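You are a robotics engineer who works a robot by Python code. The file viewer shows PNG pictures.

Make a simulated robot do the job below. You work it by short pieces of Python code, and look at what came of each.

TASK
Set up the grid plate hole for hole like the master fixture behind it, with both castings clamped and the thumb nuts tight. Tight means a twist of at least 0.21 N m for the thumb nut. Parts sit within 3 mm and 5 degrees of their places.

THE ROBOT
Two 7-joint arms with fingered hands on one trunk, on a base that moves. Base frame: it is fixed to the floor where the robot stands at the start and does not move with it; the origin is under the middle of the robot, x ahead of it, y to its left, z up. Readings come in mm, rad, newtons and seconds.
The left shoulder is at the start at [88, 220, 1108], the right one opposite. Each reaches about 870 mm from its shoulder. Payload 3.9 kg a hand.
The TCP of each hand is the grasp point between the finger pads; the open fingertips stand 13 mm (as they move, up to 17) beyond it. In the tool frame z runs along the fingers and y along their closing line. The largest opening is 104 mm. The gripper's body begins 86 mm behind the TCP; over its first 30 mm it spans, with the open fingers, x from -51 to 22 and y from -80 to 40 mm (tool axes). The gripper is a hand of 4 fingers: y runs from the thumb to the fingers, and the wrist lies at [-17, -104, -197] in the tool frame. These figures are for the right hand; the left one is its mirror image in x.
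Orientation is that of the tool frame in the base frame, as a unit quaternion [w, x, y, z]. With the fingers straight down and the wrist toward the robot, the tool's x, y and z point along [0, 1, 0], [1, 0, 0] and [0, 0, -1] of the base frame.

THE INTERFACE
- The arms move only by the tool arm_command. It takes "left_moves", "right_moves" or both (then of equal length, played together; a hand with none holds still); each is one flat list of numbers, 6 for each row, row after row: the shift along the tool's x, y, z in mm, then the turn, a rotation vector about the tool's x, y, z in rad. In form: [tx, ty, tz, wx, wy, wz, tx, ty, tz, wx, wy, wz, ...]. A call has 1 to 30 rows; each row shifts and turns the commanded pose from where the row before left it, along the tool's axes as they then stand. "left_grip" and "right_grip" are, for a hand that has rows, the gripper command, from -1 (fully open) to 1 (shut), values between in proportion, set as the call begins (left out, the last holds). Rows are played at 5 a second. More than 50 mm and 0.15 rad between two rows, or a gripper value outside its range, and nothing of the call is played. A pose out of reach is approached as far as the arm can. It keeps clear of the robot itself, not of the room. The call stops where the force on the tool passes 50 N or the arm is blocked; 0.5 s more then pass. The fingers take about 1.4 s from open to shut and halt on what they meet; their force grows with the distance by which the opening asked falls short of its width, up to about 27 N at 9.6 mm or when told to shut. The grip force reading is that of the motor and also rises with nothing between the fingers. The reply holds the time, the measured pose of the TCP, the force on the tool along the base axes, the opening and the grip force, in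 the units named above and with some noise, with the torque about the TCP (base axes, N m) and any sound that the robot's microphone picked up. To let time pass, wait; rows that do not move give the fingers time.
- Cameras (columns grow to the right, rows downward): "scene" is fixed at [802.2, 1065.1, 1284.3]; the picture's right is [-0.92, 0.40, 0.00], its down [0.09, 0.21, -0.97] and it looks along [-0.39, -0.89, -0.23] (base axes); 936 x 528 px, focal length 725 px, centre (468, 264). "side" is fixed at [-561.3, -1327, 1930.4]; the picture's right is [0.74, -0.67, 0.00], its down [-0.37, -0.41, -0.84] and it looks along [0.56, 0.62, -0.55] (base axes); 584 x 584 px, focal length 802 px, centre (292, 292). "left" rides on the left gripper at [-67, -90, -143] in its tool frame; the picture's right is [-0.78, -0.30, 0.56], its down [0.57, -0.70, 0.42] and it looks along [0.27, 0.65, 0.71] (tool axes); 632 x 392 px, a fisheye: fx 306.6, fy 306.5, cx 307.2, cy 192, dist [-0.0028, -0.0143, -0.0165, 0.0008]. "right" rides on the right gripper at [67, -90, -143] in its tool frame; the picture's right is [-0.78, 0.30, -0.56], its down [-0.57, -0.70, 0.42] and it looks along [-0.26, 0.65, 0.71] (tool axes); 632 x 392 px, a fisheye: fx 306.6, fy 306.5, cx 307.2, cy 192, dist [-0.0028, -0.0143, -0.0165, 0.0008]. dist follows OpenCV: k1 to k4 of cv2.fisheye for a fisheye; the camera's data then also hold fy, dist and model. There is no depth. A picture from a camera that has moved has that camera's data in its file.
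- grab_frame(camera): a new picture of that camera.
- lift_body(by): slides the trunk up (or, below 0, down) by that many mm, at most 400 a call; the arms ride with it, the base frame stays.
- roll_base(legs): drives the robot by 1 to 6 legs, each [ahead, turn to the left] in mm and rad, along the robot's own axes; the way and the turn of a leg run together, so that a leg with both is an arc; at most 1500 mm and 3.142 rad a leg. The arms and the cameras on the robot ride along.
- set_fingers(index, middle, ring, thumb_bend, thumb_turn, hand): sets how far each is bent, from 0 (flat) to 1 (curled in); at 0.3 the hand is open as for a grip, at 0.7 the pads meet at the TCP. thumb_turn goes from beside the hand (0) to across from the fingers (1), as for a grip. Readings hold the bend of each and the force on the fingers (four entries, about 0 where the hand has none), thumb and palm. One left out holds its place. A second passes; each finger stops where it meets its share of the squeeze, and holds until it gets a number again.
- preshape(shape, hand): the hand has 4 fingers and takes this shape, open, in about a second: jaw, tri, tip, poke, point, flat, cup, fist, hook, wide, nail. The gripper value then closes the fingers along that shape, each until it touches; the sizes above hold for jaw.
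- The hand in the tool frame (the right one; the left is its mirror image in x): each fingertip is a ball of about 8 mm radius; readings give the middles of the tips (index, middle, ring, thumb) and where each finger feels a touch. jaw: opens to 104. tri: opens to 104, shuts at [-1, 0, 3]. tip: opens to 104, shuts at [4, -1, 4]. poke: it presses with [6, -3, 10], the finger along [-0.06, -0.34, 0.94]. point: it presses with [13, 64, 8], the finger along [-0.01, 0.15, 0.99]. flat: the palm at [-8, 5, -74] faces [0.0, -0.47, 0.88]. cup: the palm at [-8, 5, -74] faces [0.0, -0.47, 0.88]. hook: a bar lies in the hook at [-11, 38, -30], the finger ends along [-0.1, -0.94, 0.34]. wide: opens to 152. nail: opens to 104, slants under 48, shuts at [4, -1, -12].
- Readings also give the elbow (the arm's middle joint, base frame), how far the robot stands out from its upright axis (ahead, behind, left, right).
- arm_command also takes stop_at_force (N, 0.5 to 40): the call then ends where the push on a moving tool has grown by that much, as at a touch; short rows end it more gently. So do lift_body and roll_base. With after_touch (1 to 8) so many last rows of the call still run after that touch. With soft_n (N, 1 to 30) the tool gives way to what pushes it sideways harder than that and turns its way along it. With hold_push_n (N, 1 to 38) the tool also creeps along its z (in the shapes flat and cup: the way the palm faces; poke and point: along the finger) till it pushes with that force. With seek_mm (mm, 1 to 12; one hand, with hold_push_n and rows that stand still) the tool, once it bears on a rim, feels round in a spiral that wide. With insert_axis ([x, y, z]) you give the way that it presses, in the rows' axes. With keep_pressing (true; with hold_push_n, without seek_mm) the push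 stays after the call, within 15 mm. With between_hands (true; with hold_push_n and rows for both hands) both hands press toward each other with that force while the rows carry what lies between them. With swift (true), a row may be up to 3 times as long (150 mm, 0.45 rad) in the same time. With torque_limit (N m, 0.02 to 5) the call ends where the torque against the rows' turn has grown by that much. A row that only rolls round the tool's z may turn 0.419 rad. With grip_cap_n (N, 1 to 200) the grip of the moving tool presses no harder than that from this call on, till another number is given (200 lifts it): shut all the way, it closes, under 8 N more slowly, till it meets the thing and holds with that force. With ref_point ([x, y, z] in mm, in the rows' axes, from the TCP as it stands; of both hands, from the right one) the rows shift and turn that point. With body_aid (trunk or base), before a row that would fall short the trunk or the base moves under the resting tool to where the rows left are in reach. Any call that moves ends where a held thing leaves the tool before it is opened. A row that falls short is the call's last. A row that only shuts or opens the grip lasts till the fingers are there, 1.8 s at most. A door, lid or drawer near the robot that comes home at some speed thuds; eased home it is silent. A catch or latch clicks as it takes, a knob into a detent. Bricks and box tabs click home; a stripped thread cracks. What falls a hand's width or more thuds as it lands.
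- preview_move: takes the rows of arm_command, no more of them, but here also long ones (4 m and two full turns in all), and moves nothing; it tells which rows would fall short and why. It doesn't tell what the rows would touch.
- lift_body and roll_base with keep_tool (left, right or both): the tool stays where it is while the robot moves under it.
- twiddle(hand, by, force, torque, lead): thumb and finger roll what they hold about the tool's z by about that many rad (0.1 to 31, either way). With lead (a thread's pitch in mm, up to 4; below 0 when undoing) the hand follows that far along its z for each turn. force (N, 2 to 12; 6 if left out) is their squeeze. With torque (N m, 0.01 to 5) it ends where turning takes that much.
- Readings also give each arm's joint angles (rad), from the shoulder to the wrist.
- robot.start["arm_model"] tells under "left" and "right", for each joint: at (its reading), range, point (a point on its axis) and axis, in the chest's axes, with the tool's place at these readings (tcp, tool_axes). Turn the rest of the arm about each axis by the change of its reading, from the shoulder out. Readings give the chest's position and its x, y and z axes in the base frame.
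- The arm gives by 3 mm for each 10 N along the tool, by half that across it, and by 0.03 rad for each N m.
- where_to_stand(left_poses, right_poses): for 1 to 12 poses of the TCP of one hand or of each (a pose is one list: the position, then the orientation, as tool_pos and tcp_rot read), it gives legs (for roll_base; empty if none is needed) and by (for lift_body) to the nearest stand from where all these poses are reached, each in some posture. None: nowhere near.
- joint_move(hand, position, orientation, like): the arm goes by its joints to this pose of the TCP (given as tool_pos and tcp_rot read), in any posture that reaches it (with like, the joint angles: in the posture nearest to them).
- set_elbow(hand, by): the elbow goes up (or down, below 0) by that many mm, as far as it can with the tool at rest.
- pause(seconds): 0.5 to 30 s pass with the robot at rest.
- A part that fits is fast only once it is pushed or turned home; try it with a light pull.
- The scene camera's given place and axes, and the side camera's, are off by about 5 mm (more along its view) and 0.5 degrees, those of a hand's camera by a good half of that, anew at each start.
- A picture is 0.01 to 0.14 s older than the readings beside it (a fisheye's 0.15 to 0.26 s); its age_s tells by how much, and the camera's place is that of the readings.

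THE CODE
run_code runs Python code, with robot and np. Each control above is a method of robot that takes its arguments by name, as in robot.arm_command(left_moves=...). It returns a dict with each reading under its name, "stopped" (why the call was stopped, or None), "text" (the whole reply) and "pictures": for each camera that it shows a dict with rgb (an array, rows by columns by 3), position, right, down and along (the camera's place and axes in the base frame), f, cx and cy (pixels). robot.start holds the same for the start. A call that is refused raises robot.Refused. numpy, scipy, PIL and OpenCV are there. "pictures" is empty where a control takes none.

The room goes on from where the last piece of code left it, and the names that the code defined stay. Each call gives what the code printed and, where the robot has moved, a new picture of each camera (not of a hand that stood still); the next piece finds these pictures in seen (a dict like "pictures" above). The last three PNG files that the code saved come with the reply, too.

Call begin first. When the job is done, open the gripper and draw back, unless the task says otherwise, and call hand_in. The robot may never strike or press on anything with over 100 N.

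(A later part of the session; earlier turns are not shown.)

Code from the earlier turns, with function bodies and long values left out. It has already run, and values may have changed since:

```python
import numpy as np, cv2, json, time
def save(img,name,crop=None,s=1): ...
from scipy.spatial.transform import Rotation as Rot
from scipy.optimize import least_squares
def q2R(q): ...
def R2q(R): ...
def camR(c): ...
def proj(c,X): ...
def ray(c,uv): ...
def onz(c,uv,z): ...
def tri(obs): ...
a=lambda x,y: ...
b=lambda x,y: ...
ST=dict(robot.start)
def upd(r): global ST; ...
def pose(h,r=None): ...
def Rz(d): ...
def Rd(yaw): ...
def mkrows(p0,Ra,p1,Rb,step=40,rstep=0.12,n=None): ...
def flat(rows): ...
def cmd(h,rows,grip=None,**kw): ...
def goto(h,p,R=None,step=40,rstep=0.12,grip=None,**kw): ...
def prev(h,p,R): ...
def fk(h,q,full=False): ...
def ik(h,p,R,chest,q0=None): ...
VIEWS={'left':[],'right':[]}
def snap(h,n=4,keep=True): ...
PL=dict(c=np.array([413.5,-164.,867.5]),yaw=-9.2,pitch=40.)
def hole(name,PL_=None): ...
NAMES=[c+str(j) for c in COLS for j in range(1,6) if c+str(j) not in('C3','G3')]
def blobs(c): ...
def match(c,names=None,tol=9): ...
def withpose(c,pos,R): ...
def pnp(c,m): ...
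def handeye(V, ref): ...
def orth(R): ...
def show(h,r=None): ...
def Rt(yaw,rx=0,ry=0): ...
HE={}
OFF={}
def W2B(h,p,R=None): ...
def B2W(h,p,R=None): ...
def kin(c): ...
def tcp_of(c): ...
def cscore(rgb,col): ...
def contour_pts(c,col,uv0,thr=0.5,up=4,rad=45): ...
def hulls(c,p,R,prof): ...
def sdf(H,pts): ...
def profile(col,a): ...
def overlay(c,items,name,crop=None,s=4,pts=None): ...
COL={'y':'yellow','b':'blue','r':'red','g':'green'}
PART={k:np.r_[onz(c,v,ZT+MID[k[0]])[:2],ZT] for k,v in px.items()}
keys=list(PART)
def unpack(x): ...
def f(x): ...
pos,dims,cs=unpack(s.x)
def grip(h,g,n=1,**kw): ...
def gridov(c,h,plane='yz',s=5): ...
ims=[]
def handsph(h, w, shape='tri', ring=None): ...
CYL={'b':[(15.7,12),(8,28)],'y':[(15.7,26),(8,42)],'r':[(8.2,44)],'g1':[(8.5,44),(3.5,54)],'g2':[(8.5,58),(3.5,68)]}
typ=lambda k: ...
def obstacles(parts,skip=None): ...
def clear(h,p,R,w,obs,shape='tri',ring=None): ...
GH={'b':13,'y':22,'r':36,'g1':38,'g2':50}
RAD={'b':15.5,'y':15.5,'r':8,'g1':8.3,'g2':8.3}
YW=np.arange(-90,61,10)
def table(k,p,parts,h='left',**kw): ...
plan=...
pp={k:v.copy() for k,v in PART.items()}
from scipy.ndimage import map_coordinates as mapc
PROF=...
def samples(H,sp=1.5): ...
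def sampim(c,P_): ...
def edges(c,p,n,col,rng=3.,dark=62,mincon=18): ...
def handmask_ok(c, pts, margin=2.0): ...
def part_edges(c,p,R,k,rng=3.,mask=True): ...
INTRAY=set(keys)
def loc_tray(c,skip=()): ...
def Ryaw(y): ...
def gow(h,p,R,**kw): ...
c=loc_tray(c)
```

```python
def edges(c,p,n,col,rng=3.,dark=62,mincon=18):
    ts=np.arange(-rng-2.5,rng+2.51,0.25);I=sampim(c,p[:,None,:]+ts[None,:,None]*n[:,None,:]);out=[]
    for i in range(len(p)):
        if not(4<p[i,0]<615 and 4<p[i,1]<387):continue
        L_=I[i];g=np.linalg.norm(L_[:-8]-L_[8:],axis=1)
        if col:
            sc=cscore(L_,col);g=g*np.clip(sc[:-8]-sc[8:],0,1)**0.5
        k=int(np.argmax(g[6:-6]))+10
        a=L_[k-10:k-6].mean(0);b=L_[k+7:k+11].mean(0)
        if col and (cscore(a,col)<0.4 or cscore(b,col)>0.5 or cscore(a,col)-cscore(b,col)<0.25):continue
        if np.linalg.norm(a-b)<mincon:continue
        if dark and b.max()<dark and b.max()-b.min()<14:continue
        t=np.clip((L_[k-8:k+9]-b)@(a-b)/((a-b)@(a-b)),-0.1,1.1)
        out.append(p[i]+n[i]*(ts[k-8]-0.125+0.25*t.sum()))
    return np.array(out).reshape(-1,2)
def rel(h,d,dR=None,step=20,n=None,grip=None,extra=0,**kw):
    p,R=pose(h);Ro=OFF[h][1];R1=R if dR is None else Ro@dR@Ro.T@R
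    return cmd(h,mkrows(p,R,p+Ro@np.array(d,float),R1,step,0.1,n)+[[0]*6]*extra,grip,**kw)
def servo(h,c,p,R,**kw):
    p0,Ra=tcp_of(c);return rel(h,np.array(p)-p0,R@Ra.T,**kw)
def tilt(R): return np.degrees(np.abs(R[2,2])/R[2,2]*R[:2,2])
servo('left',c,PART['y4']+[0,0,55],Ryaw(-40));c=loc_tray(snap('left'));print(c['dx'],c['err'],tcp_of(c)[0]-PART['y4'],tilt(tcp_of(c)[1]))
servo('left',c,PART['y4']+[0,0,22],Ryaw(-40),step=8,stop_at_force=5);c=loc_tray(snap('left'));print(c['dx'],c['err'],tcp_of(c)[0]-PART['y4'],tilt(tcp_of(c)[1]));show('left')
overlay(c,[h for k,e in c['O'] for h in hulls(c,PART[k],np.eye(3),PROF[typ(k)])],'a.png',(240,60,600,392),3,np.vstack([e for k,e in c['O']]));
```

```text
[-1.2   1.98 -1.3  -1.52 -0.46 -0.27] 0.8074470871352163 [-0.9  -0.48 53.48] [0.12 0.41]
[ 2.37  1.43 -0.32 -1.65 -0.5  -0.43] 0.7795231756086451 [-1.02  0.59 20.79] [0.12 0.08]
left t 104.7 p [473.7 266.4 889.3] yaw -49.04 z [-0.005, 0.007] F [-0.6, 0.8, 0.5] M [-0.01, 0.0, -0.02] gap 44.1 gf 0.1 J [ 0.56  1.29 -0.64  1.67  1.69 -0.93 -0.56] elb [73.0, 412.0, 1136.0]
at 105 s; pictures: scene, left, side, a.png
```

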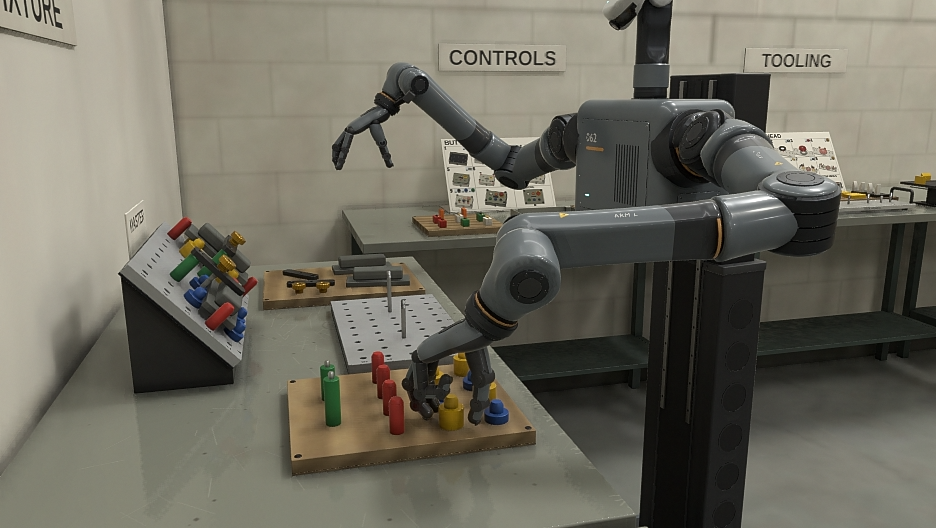

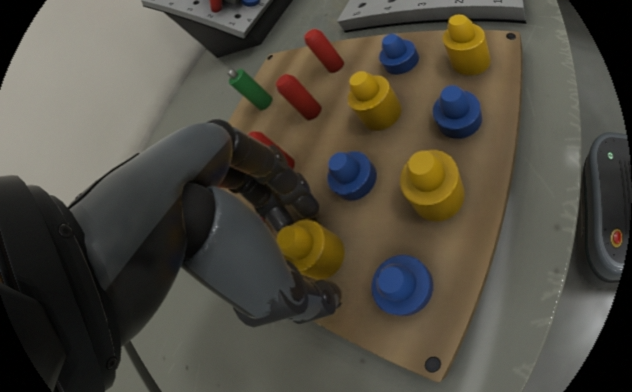

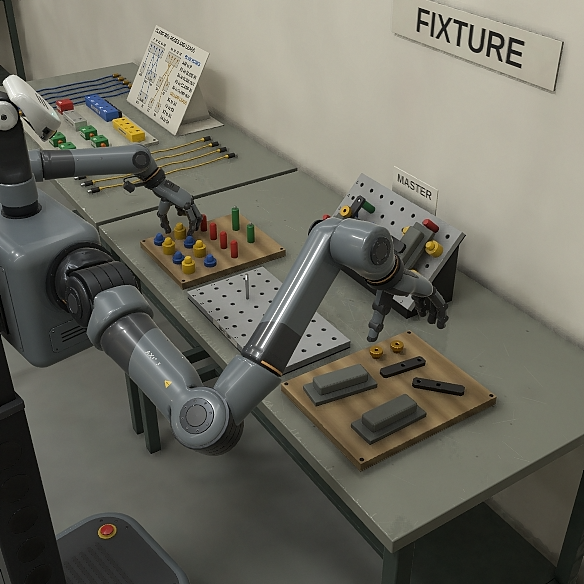

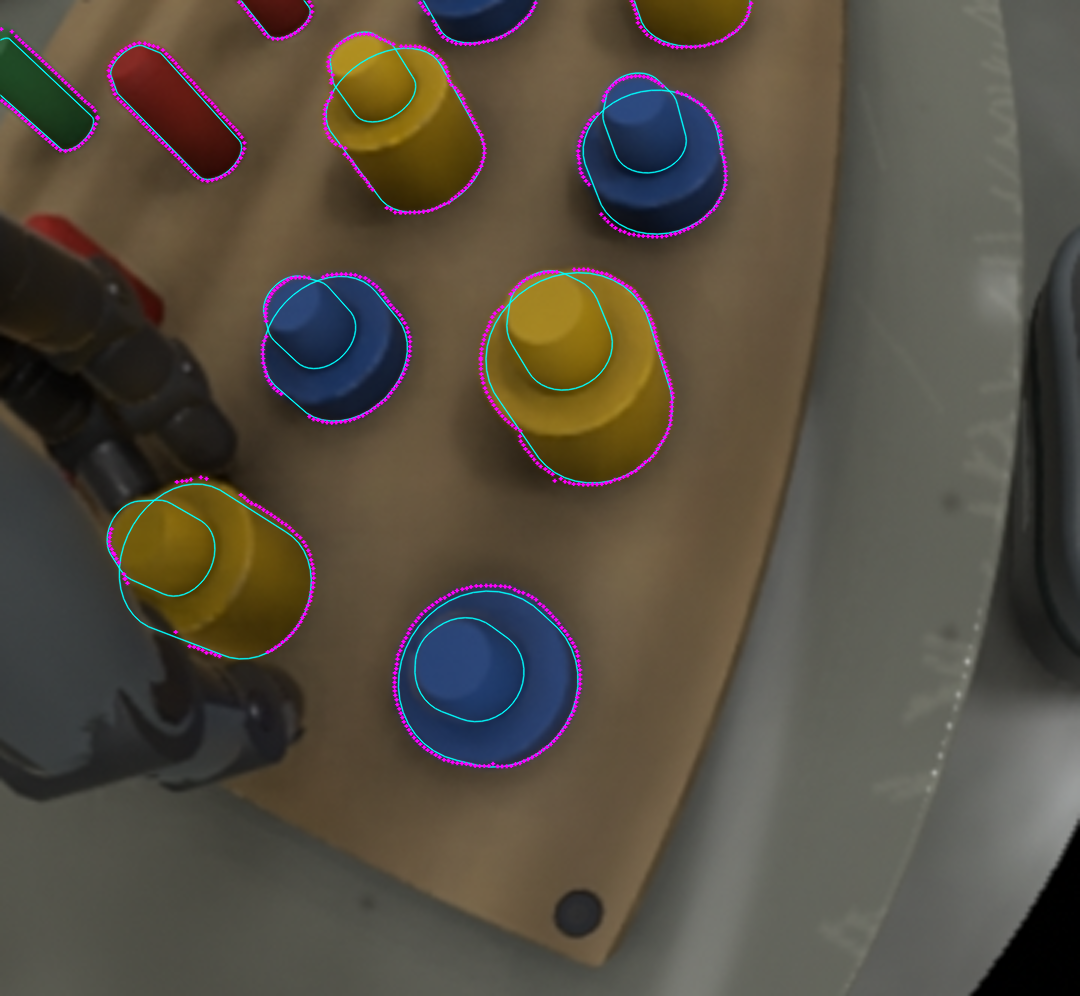

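```python
servo('left',c,PART['y4']+[0,0,21],Ryaw(-40))
r=grip('left',1,grip_cap_n=12);print(r['text'])
c=loc_tray(snap('left'));print(c['dx'],c['err'],tcp_of(c)[0]-PART['y4'],tilt(tcp_of(c)[1]));show('left');print(ST['left_mean force'],ST['left_fingertips'],ST['left_finger forces'])
overlay(c,[h for k,e in c['O'] for h in hulls(c,PART[k],np.eye(3),PROF[typ(k)])],'a.png',(240,160,420,340),5,np.vstack([e for k,e in c['O']]));
```

```text
clock: 106.5
left_tool_pos: [477.5, 266.0, 890.7]
left_tcp_rot: [-0.007, 0.937, 0.35, 0.003]
left_wrist_force: [1.0, 1.1, 0.7]
left_mean force: [0.23, 0.0, 0.04]
left_moment: [0.02, 0.0, 0.03]
left_finger_gap: 24.6
left_grip_force: 8.8
left_shape: tri
left_bend: [0.61, 0.62, 0.96, 0.6, 1.0]
left_finger forces: [3.9, 2.2, 0.0, 0.0, 6.1, 0.0]
left_fingertips: [[-8.2, 19.9, 3.3], [10.9, 18.3, 4.0], [29.8, -6.5, -55.2], [-0.5, -23.7, 3.4]]
left_touch: [[-7.3, 14.2, 4.0], [8.2, 13.1, 4.2], -, [1.7, -16.3, 3.3]]
left_joint angles: [0.567, 1.292, -0.641, 1.67, 1.676, -0.934, -0.552]
left_elbow: [76.1, 410.9, 1135.7]
right_tool_pos: [328.4, -619.9, 1121.6]
right_tcp_rot: [-0.001, 0.767, 0.642, -0.001]
right_wrist_force: [0.2, 0.3, 0.6]
right_mean force: [0.07, -0.19, 0.16]
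right_moment: [0.0, -0.02, 0.0]
right_finger_gap: 104.1
right_grip_force: 0.1
right_shape: jaw
right_bend: [0.3, 0.3, 0.3, 0.3, 0.98]
right_finger forces: [0.0, 0.0, 0.1, 0.1, 0.1, 0.1]
right_fingertips: [[11.7, 59.5, 3.0], [-10.8, 60.0, 3.2], [-35.1, 60.7, 0.0], [0.3, -60.2, 1.4]]
right_joint angles: [-0.127, 1.187, 0.716, 1.991, 1.208, -1.623, 0.262]
right_elbow: [-49.7, -572.3, 1102.1]
left joints allow a turn about the tool's z of: [2.443, -3.142]
trunk travel left (down, up): [-647.0, 293.0]
robot x, y, heading: [-117.9, -74.5, 0.003]
stands out: [654.0, 243.0, 553.0, 603.0]
chest position: [-117.8, -73.6, 1192.9]
chest axes: [[1.0, 0.0003, -0.0001], [-0.0003, 1.0, 0.0001], [0.0001, -0.0001, 1.0]]
[-0.2   1.48 -0.23 -1.48 -0.14 -0.78] 0.8274596567937351 [-0.18  0.46 21.75] [-0.19 -0.49]
left t 107.0 p [477.4 266.3 890.4] yaw -48.88 z [0.003, 0.016] F [-0.2, 0.4, 0.3] M [-0.06, -0.03, 0.04] gap 25.1 gf 9.0 J [ 0.56  1.29 -0.64  1.67  1.68 -0.93 -0.55] elb [73.0, 409.0, 1133.0]
[-0.15, -0.22, -0.03] [[-8.2, 19.9, 3.3], [11.1, 18.3, 2.6], [29.5, -6.8, -60.0], [0.0, -22.5, 2.9]] [5.0, 3.4, 0.1, 0.0, 8.5, 0.0]
at 107 s; pictures: scene, left, side, a.png
```

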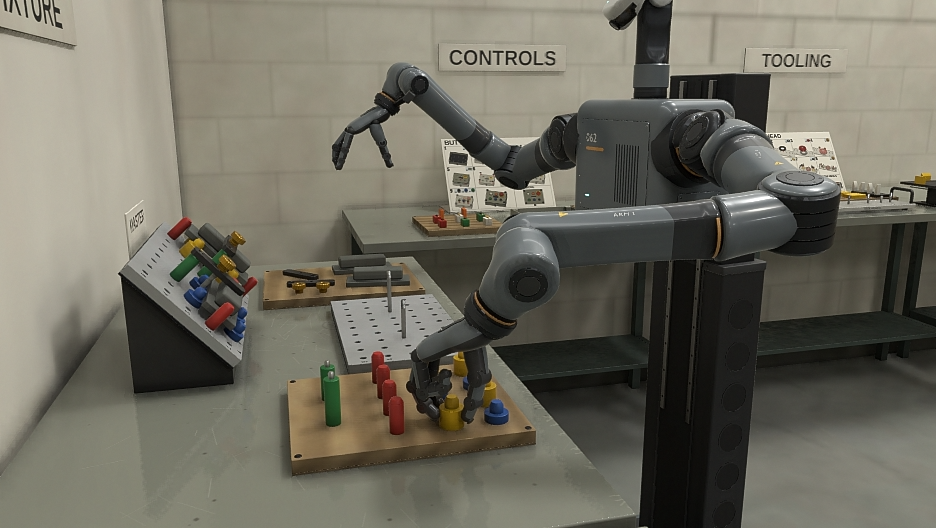

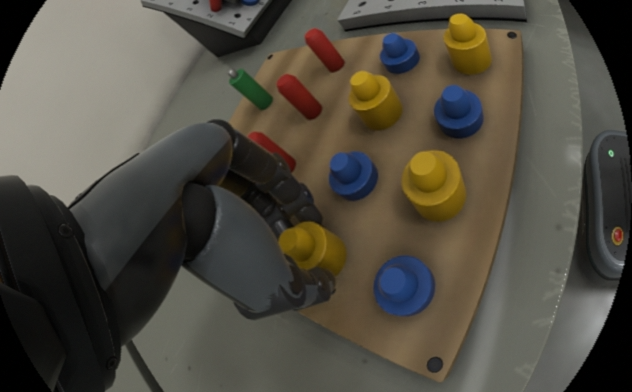

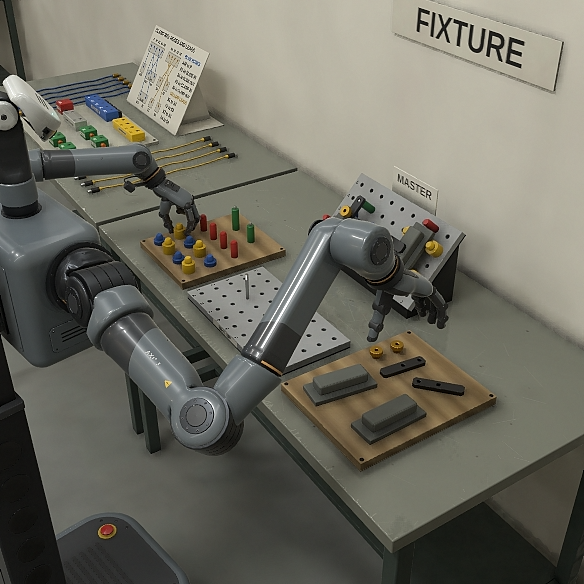

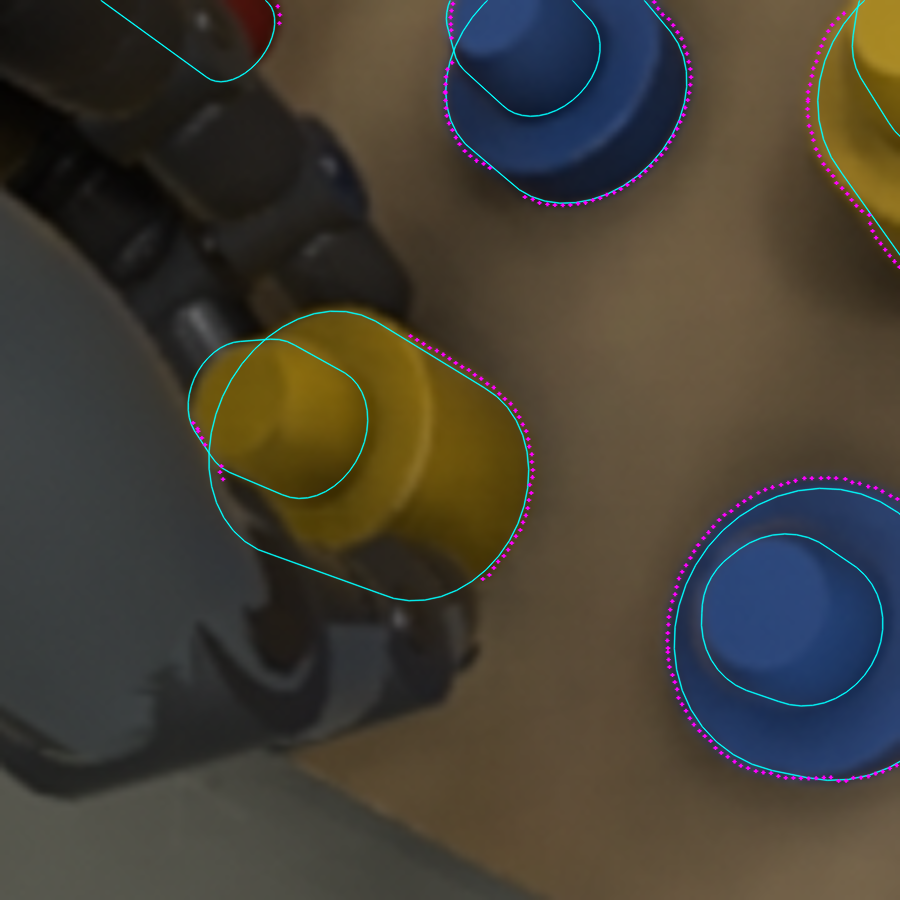

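```python
p,R=tcp_of(c);HELD=dict(k='y4',p=R.T@(PART['y4']-p),R=R.T.copy(),c0=c);print(HELD['p'])
r=rel('left',[0,0,20],step=4,stop_at_force=8);show('left')
r=rel('left',[0,0,50],step=15);show('left')
INTRAY.discard('y4')
c=loc_tray(snap('left'));p,R=tcp_of(c);print(ST['left_fingertips'],ST['left_finger forces'],ST['left_mean force'])
overlay(c,hulls(c,p+R@HELD['p'],R@HELD['R'],PROF['y']),'a.png',(240,160,420,340),5)
sc=robot.grab_frame(camera='scene')['pictures']['scene'];u,v=proj(sc,p)[0].astype(int);save(sc['rgb'],'b.png',(u-60,v-60,u+60,v+60),7)
```

```text
[-0.34  0.56 21.75]
left t 108.4 p [476.4 264.6 910.8] yaw -49.03 z [-0.0, 0.013] F [0.2, 0.5, -1.3] M [-0.02, 0.0, 0.0] gap 22.9 gf 11.4 J [ 0.59  1.32 -0.64  1.69  1.7  -0.95 -0.53] elb [75.0, 412.0, 1150.0]
left t 109.7 p [477.2 266.4 963. ] yaw -49.03 z [-0.0, 0.013] F [-0.4, 0.1, -2.0] M [-0.02, 0.03, -0.02] gap 22.9 gf 12.3 J [ 0.63  1.38 -0.58  1.73  1.75 -1.03 -0.49] elb [73.0, 419.0, 1169.0]
[[-8.2, 19.9, 3.3], [11.2, 18.2, 3.9], [29.4, -4.5, -64.0], [0.0, -22.5, 2.9]] [6.2, 4.9, 0.0, 0.1, 10.9, 0.0] [-0.06, -0.22, -1.76]
at 110 s; pictures: scene, left, side, a.png, b.png
```

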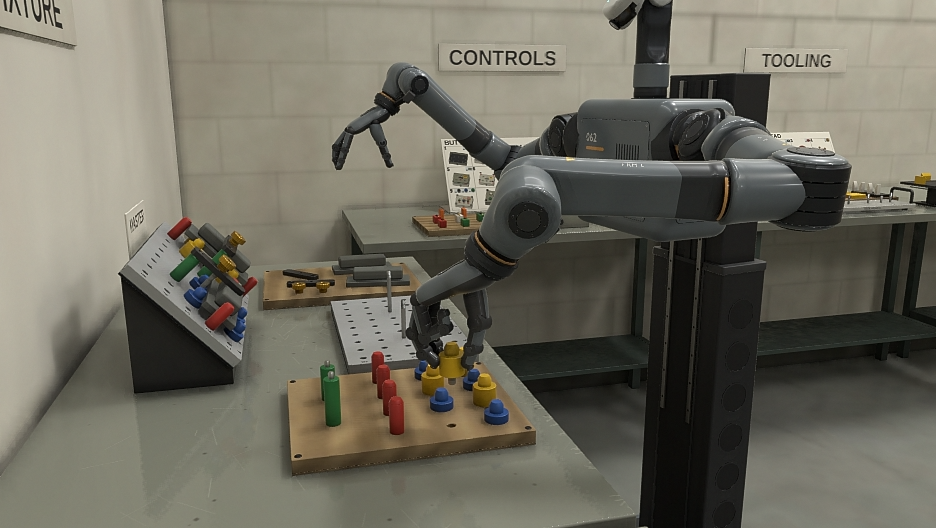

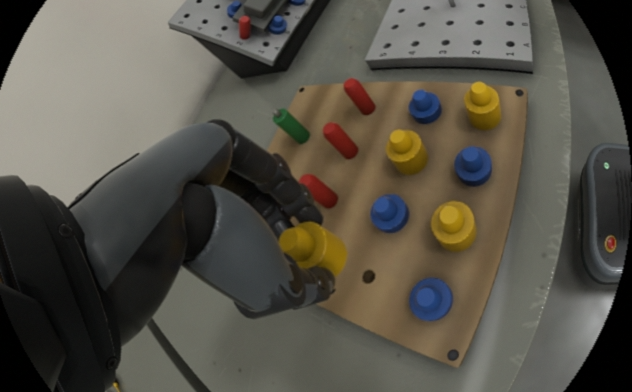

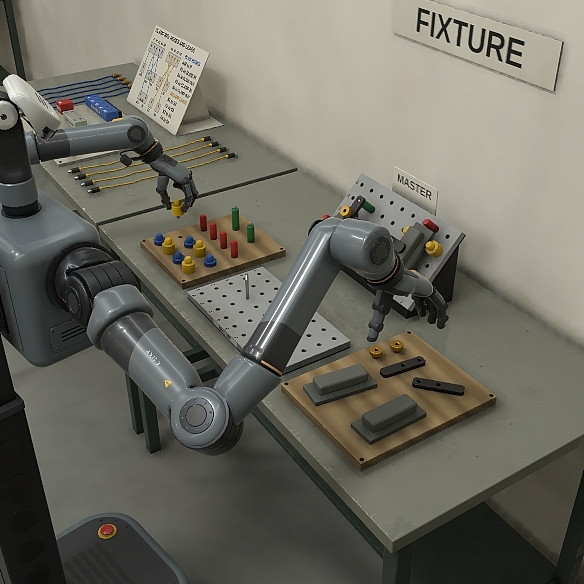

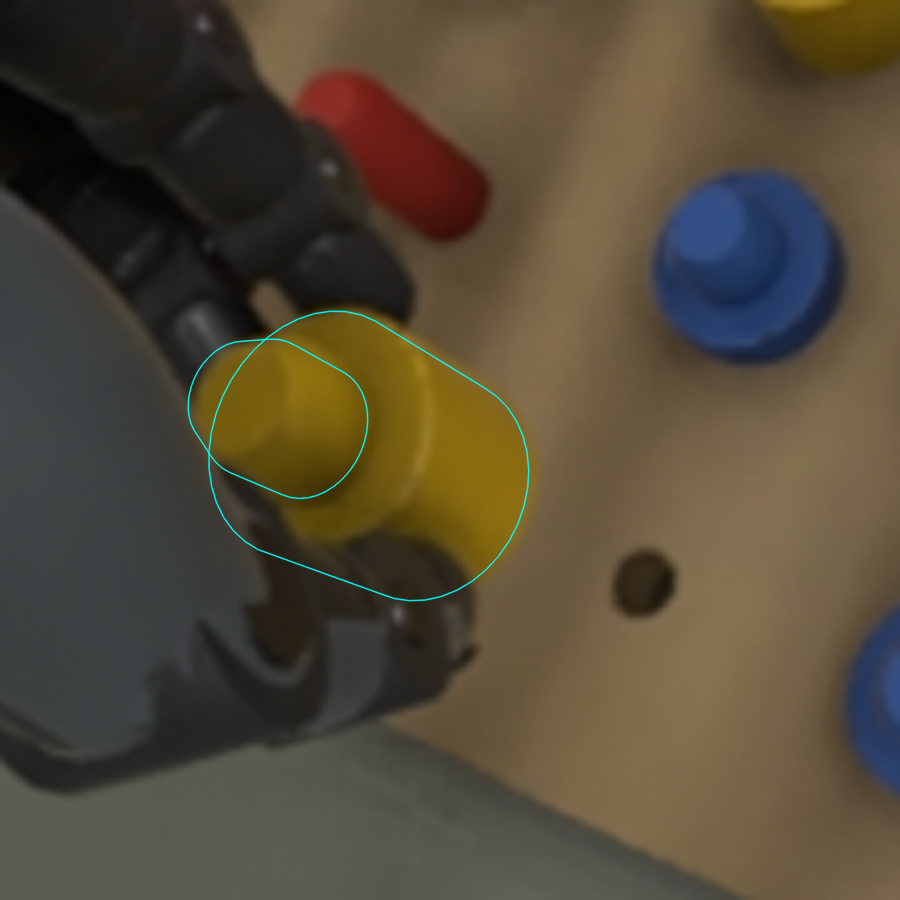

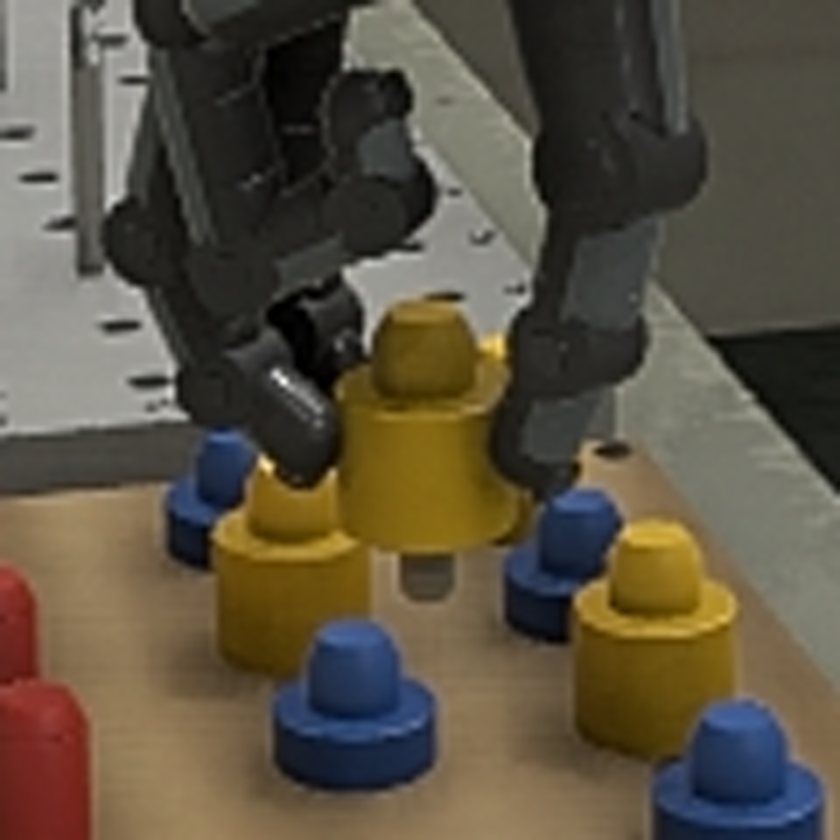

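```python
FILLED={}
def loc_plate(c,verbose=False):
    c0=kin(c);names=[n for n in NAMES if n not in FILLED.values()]
    m=match(c0,names,tol=10)
    if len(m)<3: c0['m']=m;c0['err']=9;c0['dx']=np.zeros(6);print('FEW HOLES');return c0
    mk=lambda x:withpose(c0,c0['position']+x[:3],Rot.from_rotvec(x[3:]/200).as_matrix()@camR(c0))
    for it in range(2):
        X=np.array([hole(x[0]) for x in m]);U=np.array([x[1] for x in m])
        f=lambda x:np.r_[(proj(mk(x),X)-U).ravel(),x*[.03,.03,.05,.08,.08,.08]]
        s=least_squares(f,np.zeros(6),loss='soft_l1',f_scale=0.15)
        e=np.linalg.norm(s.fun[:-6].reshape(-1,2),axis=1)
        if (e<0.6).sum()>=3: m=[a for a,b in zip(m,e) if b<0.6]
    c=mk(s.x);c['m']=m;c['dx']=s.x;c['err']=float(np.sqrt(np.mean(e**2)));return c
def held_pose(c):
    p,R=tcp_of(c);return p+R@HELD['p'],R@HELD['R']
def tool_for(pp,yaw):
    # tool pose that puts the held part's base at pp, upright
    R=Ryaw(yaw);a=(R@HELD['R'])[:,2];ax=np.cross(a,[0,0,1.]);R=Rot.from_rotvec(ax).as_matrix()@R
    return pp-R@HELD['p'],R
def rep(c,tgt):
    p,R=held_pose(c);tip=p-12*R[:,2]
    print('  holes',len(c['m']),'rms %.2f'%c['err'],'base',p-tgt,'tip',(tip-tgt)[:2],'tilt',tilt(R),'F',ST[c['h']+'_mean force']);return p-tgt
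h='left'
gow(h,[470,240,1015],Ryaw(-40));gow(h,np.r_[hole('J2')[:2],1015],Ryaw(-40))
gow(h,*tool_for(hole('J2')+[0,0,40],-40),step=25);c=loc_plate(snap(h));rep(c,hole('J2'));show(h);print(c['dx'],[m[0] for m in c['m']])
servo(h,c,*tool_for(hole('J2')+[0,0,19],-40),step=10);c=loc_plate(snap(h));rep(c,hole('J2'));print(c['dx'],[m[0] for m in c['m']])
p,R=held_pose(c);overlay(c,hulls(c,p,R,PROF['y']),'a.png',(200,60,560,392),3,proj(c,[hole(n) for n in NAMES]));
```

```text
holes 9 rms 0.12 base [-1.56 -1.1  39.37] tip [-1.51 -1.16] tilt [-0.27  0.29] F [0.06, 0.3, -2.1]
left t 116.6 p [ 342.3 -315.   929.3] yaw -49.29 z [0.006, 0.002] F [0.3, 0.4, -2.6] M [0.01, 0.01, -0.03] gap 22.7 gf 12.2 J [ 1.21  0.21 -1.31  1.7   0.69 -1.17  0.92] elb [240.0, 124.0, 1103.0]
[-0.93 -0.4  -0.26  0.26 -0.48 -0.14] ['E5', 'F3', 'F4', 'G2', 'G5', 'H1', 'H2', 'J1', 'J2']
  holes 9 rms 0.12 base [ 0.83 -0.05 19.49] tip [ 0.8  -0.11] tilt [0.19 0.27] F [-0.12, -0.27, -1.92]
[ 0.03  0.51 -0.18 -0.36 -0.44  0.15] ['E5', 'F3', 'F4', 'G2', 'G4', 'G5', 'H1', 'H2', 'J1']
at 118 s; pictures: scene, left, side, a.png
```

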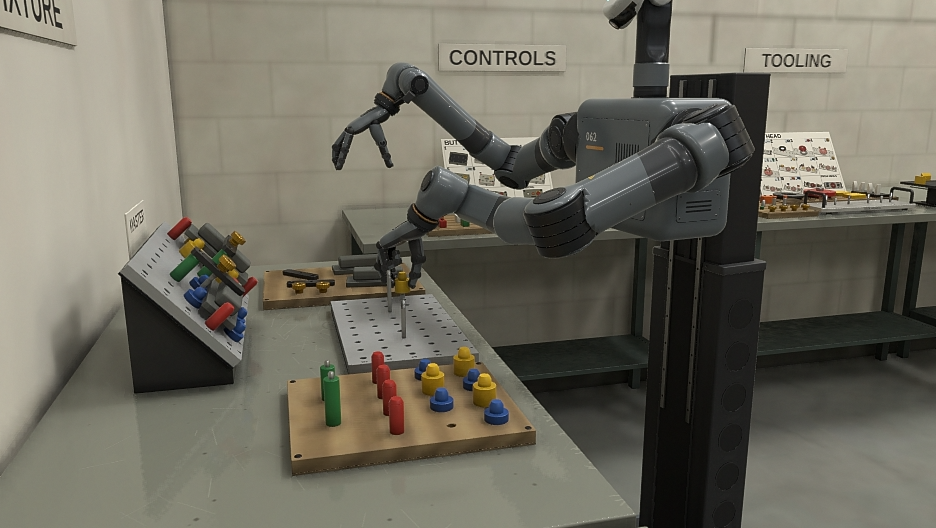

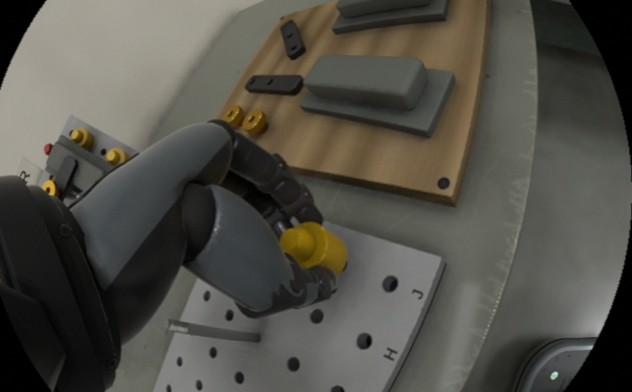

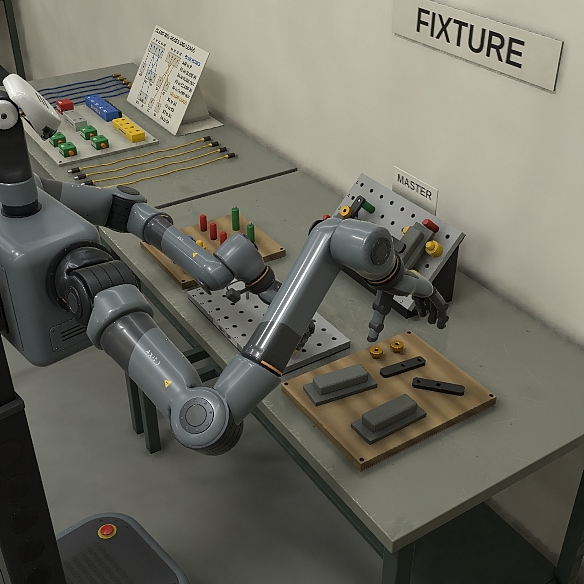

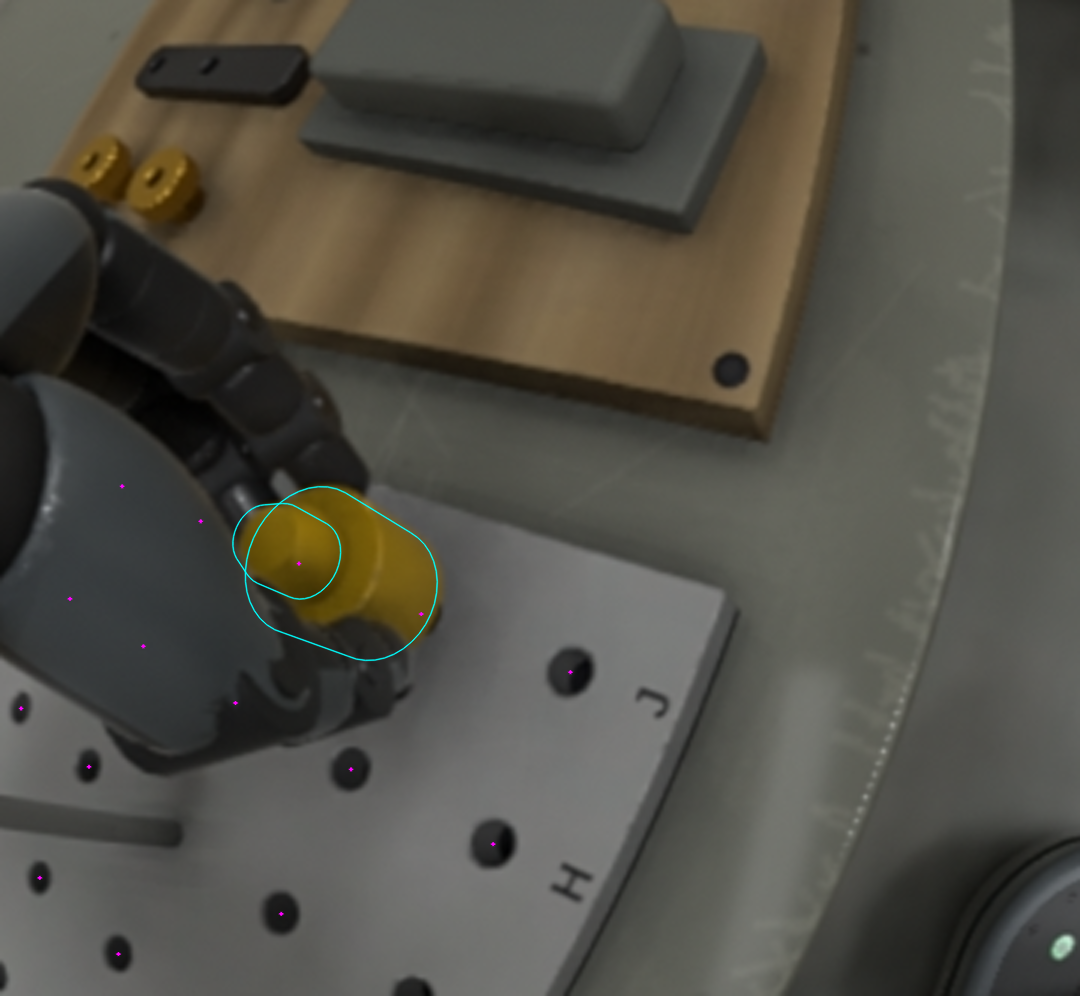

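```python
def thumb_ok(c,pts,margin=2.5):
    h=c['h'];tp=c['tips'];y=tp[3,1];t=(-y-16)/10.
    ch=[(0,-27,-88,19),(0,-32-7*t,-52,14),(0,-24-9*t,-15,10.5),(0,y,3,8.5)]
    S_=np.vstack([np.linspace(a,b,12) for a,b in zip(ch[:-1],ch[1:])])
    cc=withpose(c,HE[h][0],HE[h][1]);uv=proj(cc,S_[:,:3]);r=306*S_[:,3]/np.linalg.norm(S_[:,:3]-HE[h][0],axis=1)
    return (np.linalg.norm(pts[:,None]-uv[None],axis=2)-r).min(1)>margin
def toolcam(c): return withpose(c,HE[c['h']][0],HE[c['h']][1])
def rims(k):
    t=typ(k)
    return {'y':[(26,15.3),(40,5.7)],'b':[(12,15.3),(26,5.7)],'r':[(44,5.7)],'g1':[(44,8.3)],'g2':[(58,8.3)]}[t]
def fit_held(c,k,p0,Ra,wz=1.0):
    cc=toolcam(c);prof=PROF[typ(k)];piv=np.array([0,0,p0[2]-3.5])
    def mk(x):
        R=Ra@Rot.from_rotvec([x[3]/20,x[4]/20,0]).as_matrix();return p0+Ra@(x[:3]+piv)-R@piv,R
    x=np.zeros(5)
    for rng in(4,2,1.5):
        s,n=samples(hulls(cc,*mk(x),prof),1.0);ok=thumb_ok(c,s);e=edges(cc,s[ok],n[ok],COL[k[0]],rng,dark=0,mincon=14)
        f=lambda x:np.r_[(sdf(hulls(cc,*mk(x),prof),e)-0.5)*0.5,x*[.15,.15,wz,.15,.15]]
        s=least_squares(f,x,loss='soft_l1',f_scale=0.2,max_nfev=15);x=s.x
    return (*mk(x),x,e)
def viewheld(c,k,p,R,e=None,name=None):
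    cc=toolcam(c);return overlay(cc,hulls(cc,p,R,PROF[typ(k)]),name,(250,190,380,310),6,e)
ims=[]
for cc_ in(HELD['c0'],VIEWS['left'][-3],VIEWS['left'][-2],c):
    p,R,x,e=fit_held(cc_,'y4',HELD['p'],HELD['R']);print(x,p,p-12*R[:,2],len(e));ims.append(viewheld(cc_,'y4',p,R,e))
save(np.vstack([np.hstack(ims[:2]),np.hstack(ims[2:])]),'a.png');print(ST['left_fingertips'],ST['left_finger forces'])
```

```text
[-0.7  -0.19  0.06 -0.28 -0.78] [-0.62  0.9  21.67] [-0.47  1.39 33.66] 121
[-0.85 -0.08  0.02 -0.05 -0.87] [-0.46  0.61 21.71] [-0.18  1.03 33.7 ] 119
[-0.81  0.27 -0.04  0.1  -1.12] [ 0.05  0.43 21.76] [ 0.5   0.87 33.74] 119
[-1.34  0.03  0.02  0.15 -1.12] [-0.47  0.22 21.7 ] [-0.    0.64 33.68] 117
[[-8.9, 19.9, 4.6], [10.8, 17.6, 4.0], [29.4, -4.5, -64.0], [-2.0, -22.4, 3.6]] [6.5, 5.3, 0.0, 0.0, 11.0, 0.1]
at 118 s; pictures: a.png
```

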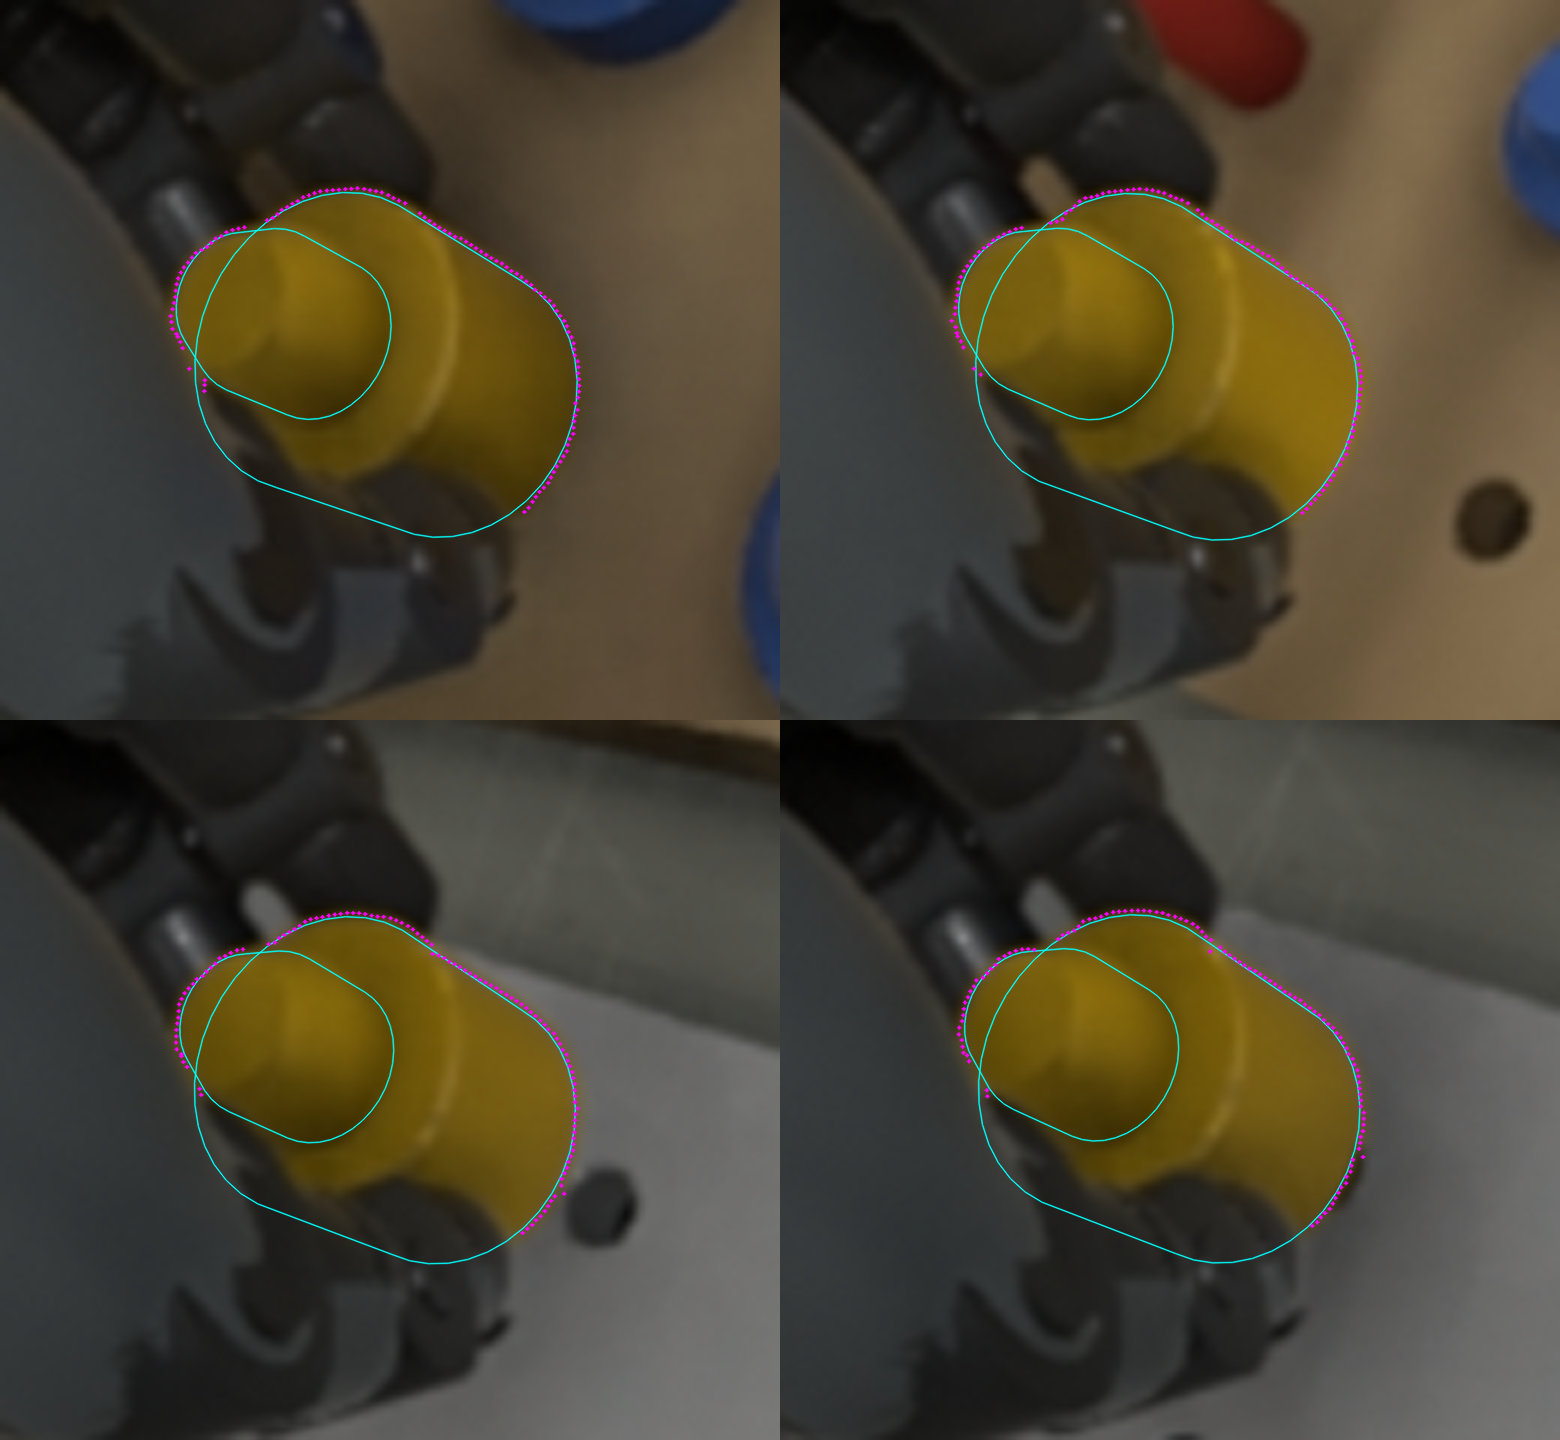

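```python
HELD['p0'],HELD['R0']=HELD['p'].copy(),HELD['R'].copy()
HELD['ref']=fit_held(HELD['c0'],'y4',HELD['p0'],HELD['R0'])[:2]
def upd_held(c,gain=1.):
    p,R,x,e=fit_held(c,HELD['k'],*HELD['ref']);pr,Rr_=HELD['ref']
    dR=R@Rr_.T;HELD['p']=HELD['p0']+(p-pr);HELD['R']=dR@HELD['R0'];HELD['e']=e;HELD['fit']=(p,R)
    return p-pr,np.degrees(Rot.from_matrix(dR).as_rotvec())
print(upd_held(c));rep(c,hole('J2'))
servo(h,c,*tool_for(hole('J2')+[0,0,15],-40),step=10);c=loc_plate(snap(h));print(upd_held(c));d=rep(c,hole('J2'))
r=rel(h,[-d[0],-d[1],0]);r=rel(h,[0,0,-d[2]-2],step=1.5,stop_at_force=4);show(h)
c=loc_plate(snap(h));print(upd_held(c));d=rep(c,hole('J2'))
```

```text
(array([ 0.14, -0.69,  0.02]), array([ 0.3 ,  1.55, -0.07]))
  holes 9 rms 0.12 base [ 0.49  0.56 19.47] tip [0.66 0.76] tilt [-0.79 -0.98] F [-0.12, -0.27, -1.92]
(array([ 0.3 , -0.55,  0.02]), array([ 0.17,  1.48, -0.06]))
  holes 9 rms 0.18 base [-0.44  0.36 14.96] tip [-0.47  0.42] tilt [ 0.16 -0.27] F [-0.14, -0.47, -1.83]
STOPPED: stopped in row 12 (left hand): the force on the tool changed by as much as was asked; the commanded pose now lies on the row's line, as far along as the tool got
left t 122.3 p [ 342.9 -315.9  891.5] yaw -48.89 z [-0.017, -0.006] F [-1.0, -0.2, -1.4] M [0.01, 0.03, -0.03] gap 22.8 gf 11.8 J [ 1.16  0.2  -1.36  1.64  0.66 -1.09  0.93] elb [236.0, 122.0, 1090.0]
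(array([ 0.67, -0.59,  0.07]), array([ 0.14,  1.71, -0.07]))
  holes 8 rms 0.19 base [-0.07 -0.17  2.14] tip [-0.06 -0.08] tilt [-0.03 -0.41] F [-0.6, 0.55, -1.14]
at 123 s; pictures: scene, left, side
```

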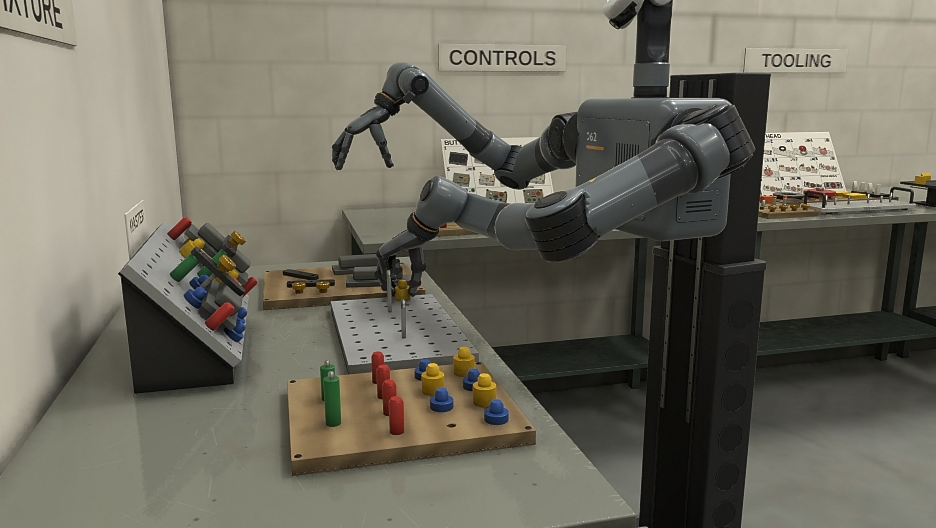

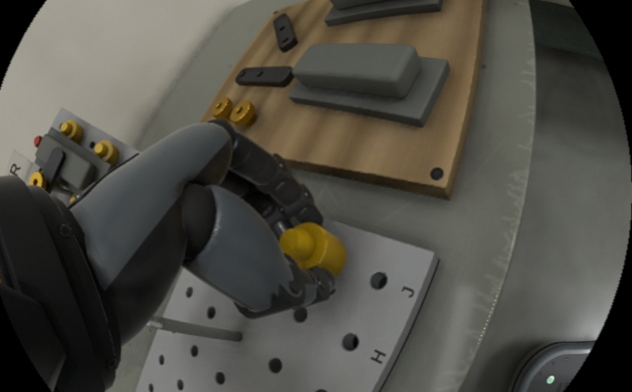

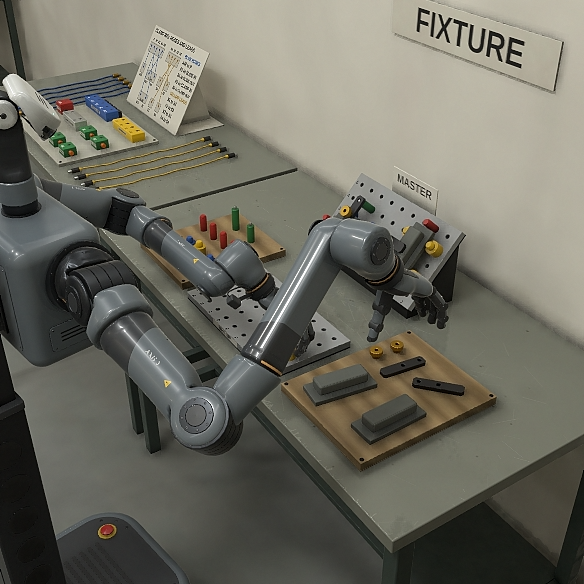

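```python
r=cmd(h,[[0]*6]*5,hold_push_n=4);show(h)
c=loc_plate(snap(h));print(upd_held(c));d=rep(c,hole('J2'))
r=grip(h,0.15);show(h)
rel(h,[0,0,45],step=12);FILLED['y4']='J2';PART['y4']=hole('J2')
c=loc_plate(snap(h));show(h)
def fit_placed(c,k,p0):
    I3=np.eye(3);x=np.zeros(3)
    for rng in(4,2):
        e=part_edges(c,p0+x,I3,k,rng)
        if len(e)<10:return None
        x=least_squares(lambda x:np.r_[sdf(hulls(c,p0+x,I3,PROF[typ(k)]),e)-0.5,x*[3,3,0.05]],x,loss='soft_l1',f_scale=.4).x
    return x
print(fit_placed(c,'y4',PART['y4']))
overlay(c,hulls(c,PART['y4'],np.eye(3),PROF['y']),'a.png',(260,170,440,350),5);
```

```text
left t 123.9 p [ 342.5 -316.1  891.2] yaw -48.89 z [-0.018, -0.009] F [-0.5, 0.3, 2.5] M [0.02, -0.04, -0.01] gap 22.7 gf 12.3 J [ 1.16  0.2  -1.36  1.64  0.66 -1.09  0.93] elb [236.0, 122.0, 1090.0]
(array([ 1.03, -0.44,  0.03]), array([ 0.11,  1.75, -0.07]))
  holes 8 rms 0.19 base [-0.05 -0.13  1.9 ] tip [-0.02 -0.05] tilt [-0.13 -0.37] F [-0.6, 0.75, 2.47]
left t 126.3 p [ 342.7 -316.4  891.4] yaw -48.89 z [-0.017, -0.006] F [1.1, 0.3, 0.3] M [-0.04, 0.0, -0.01] gap 43.4 gf 0.0 J [ 1.16  0.2  -1.36  1.64  0.66 -1.09  0.93] elb [236.0, 122.0, 1090.0]
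left t 128.1 p [ 343.3 -315.6  934.5] yaw -48.89 z [-0.017, -0.006] F [0.4, -0.4, 1.3] M [0.01, 0.03, -0.01] gap 43.2 gf 0.0 J [ 1.21  0.21 -1.29  1.7   0.72 -1.17  0.91] elb [242.0, 121.0, 1103.0]
[-0.07 -0.48  0.69]
at 128 s; pictures: scene, left, side, a.png
```

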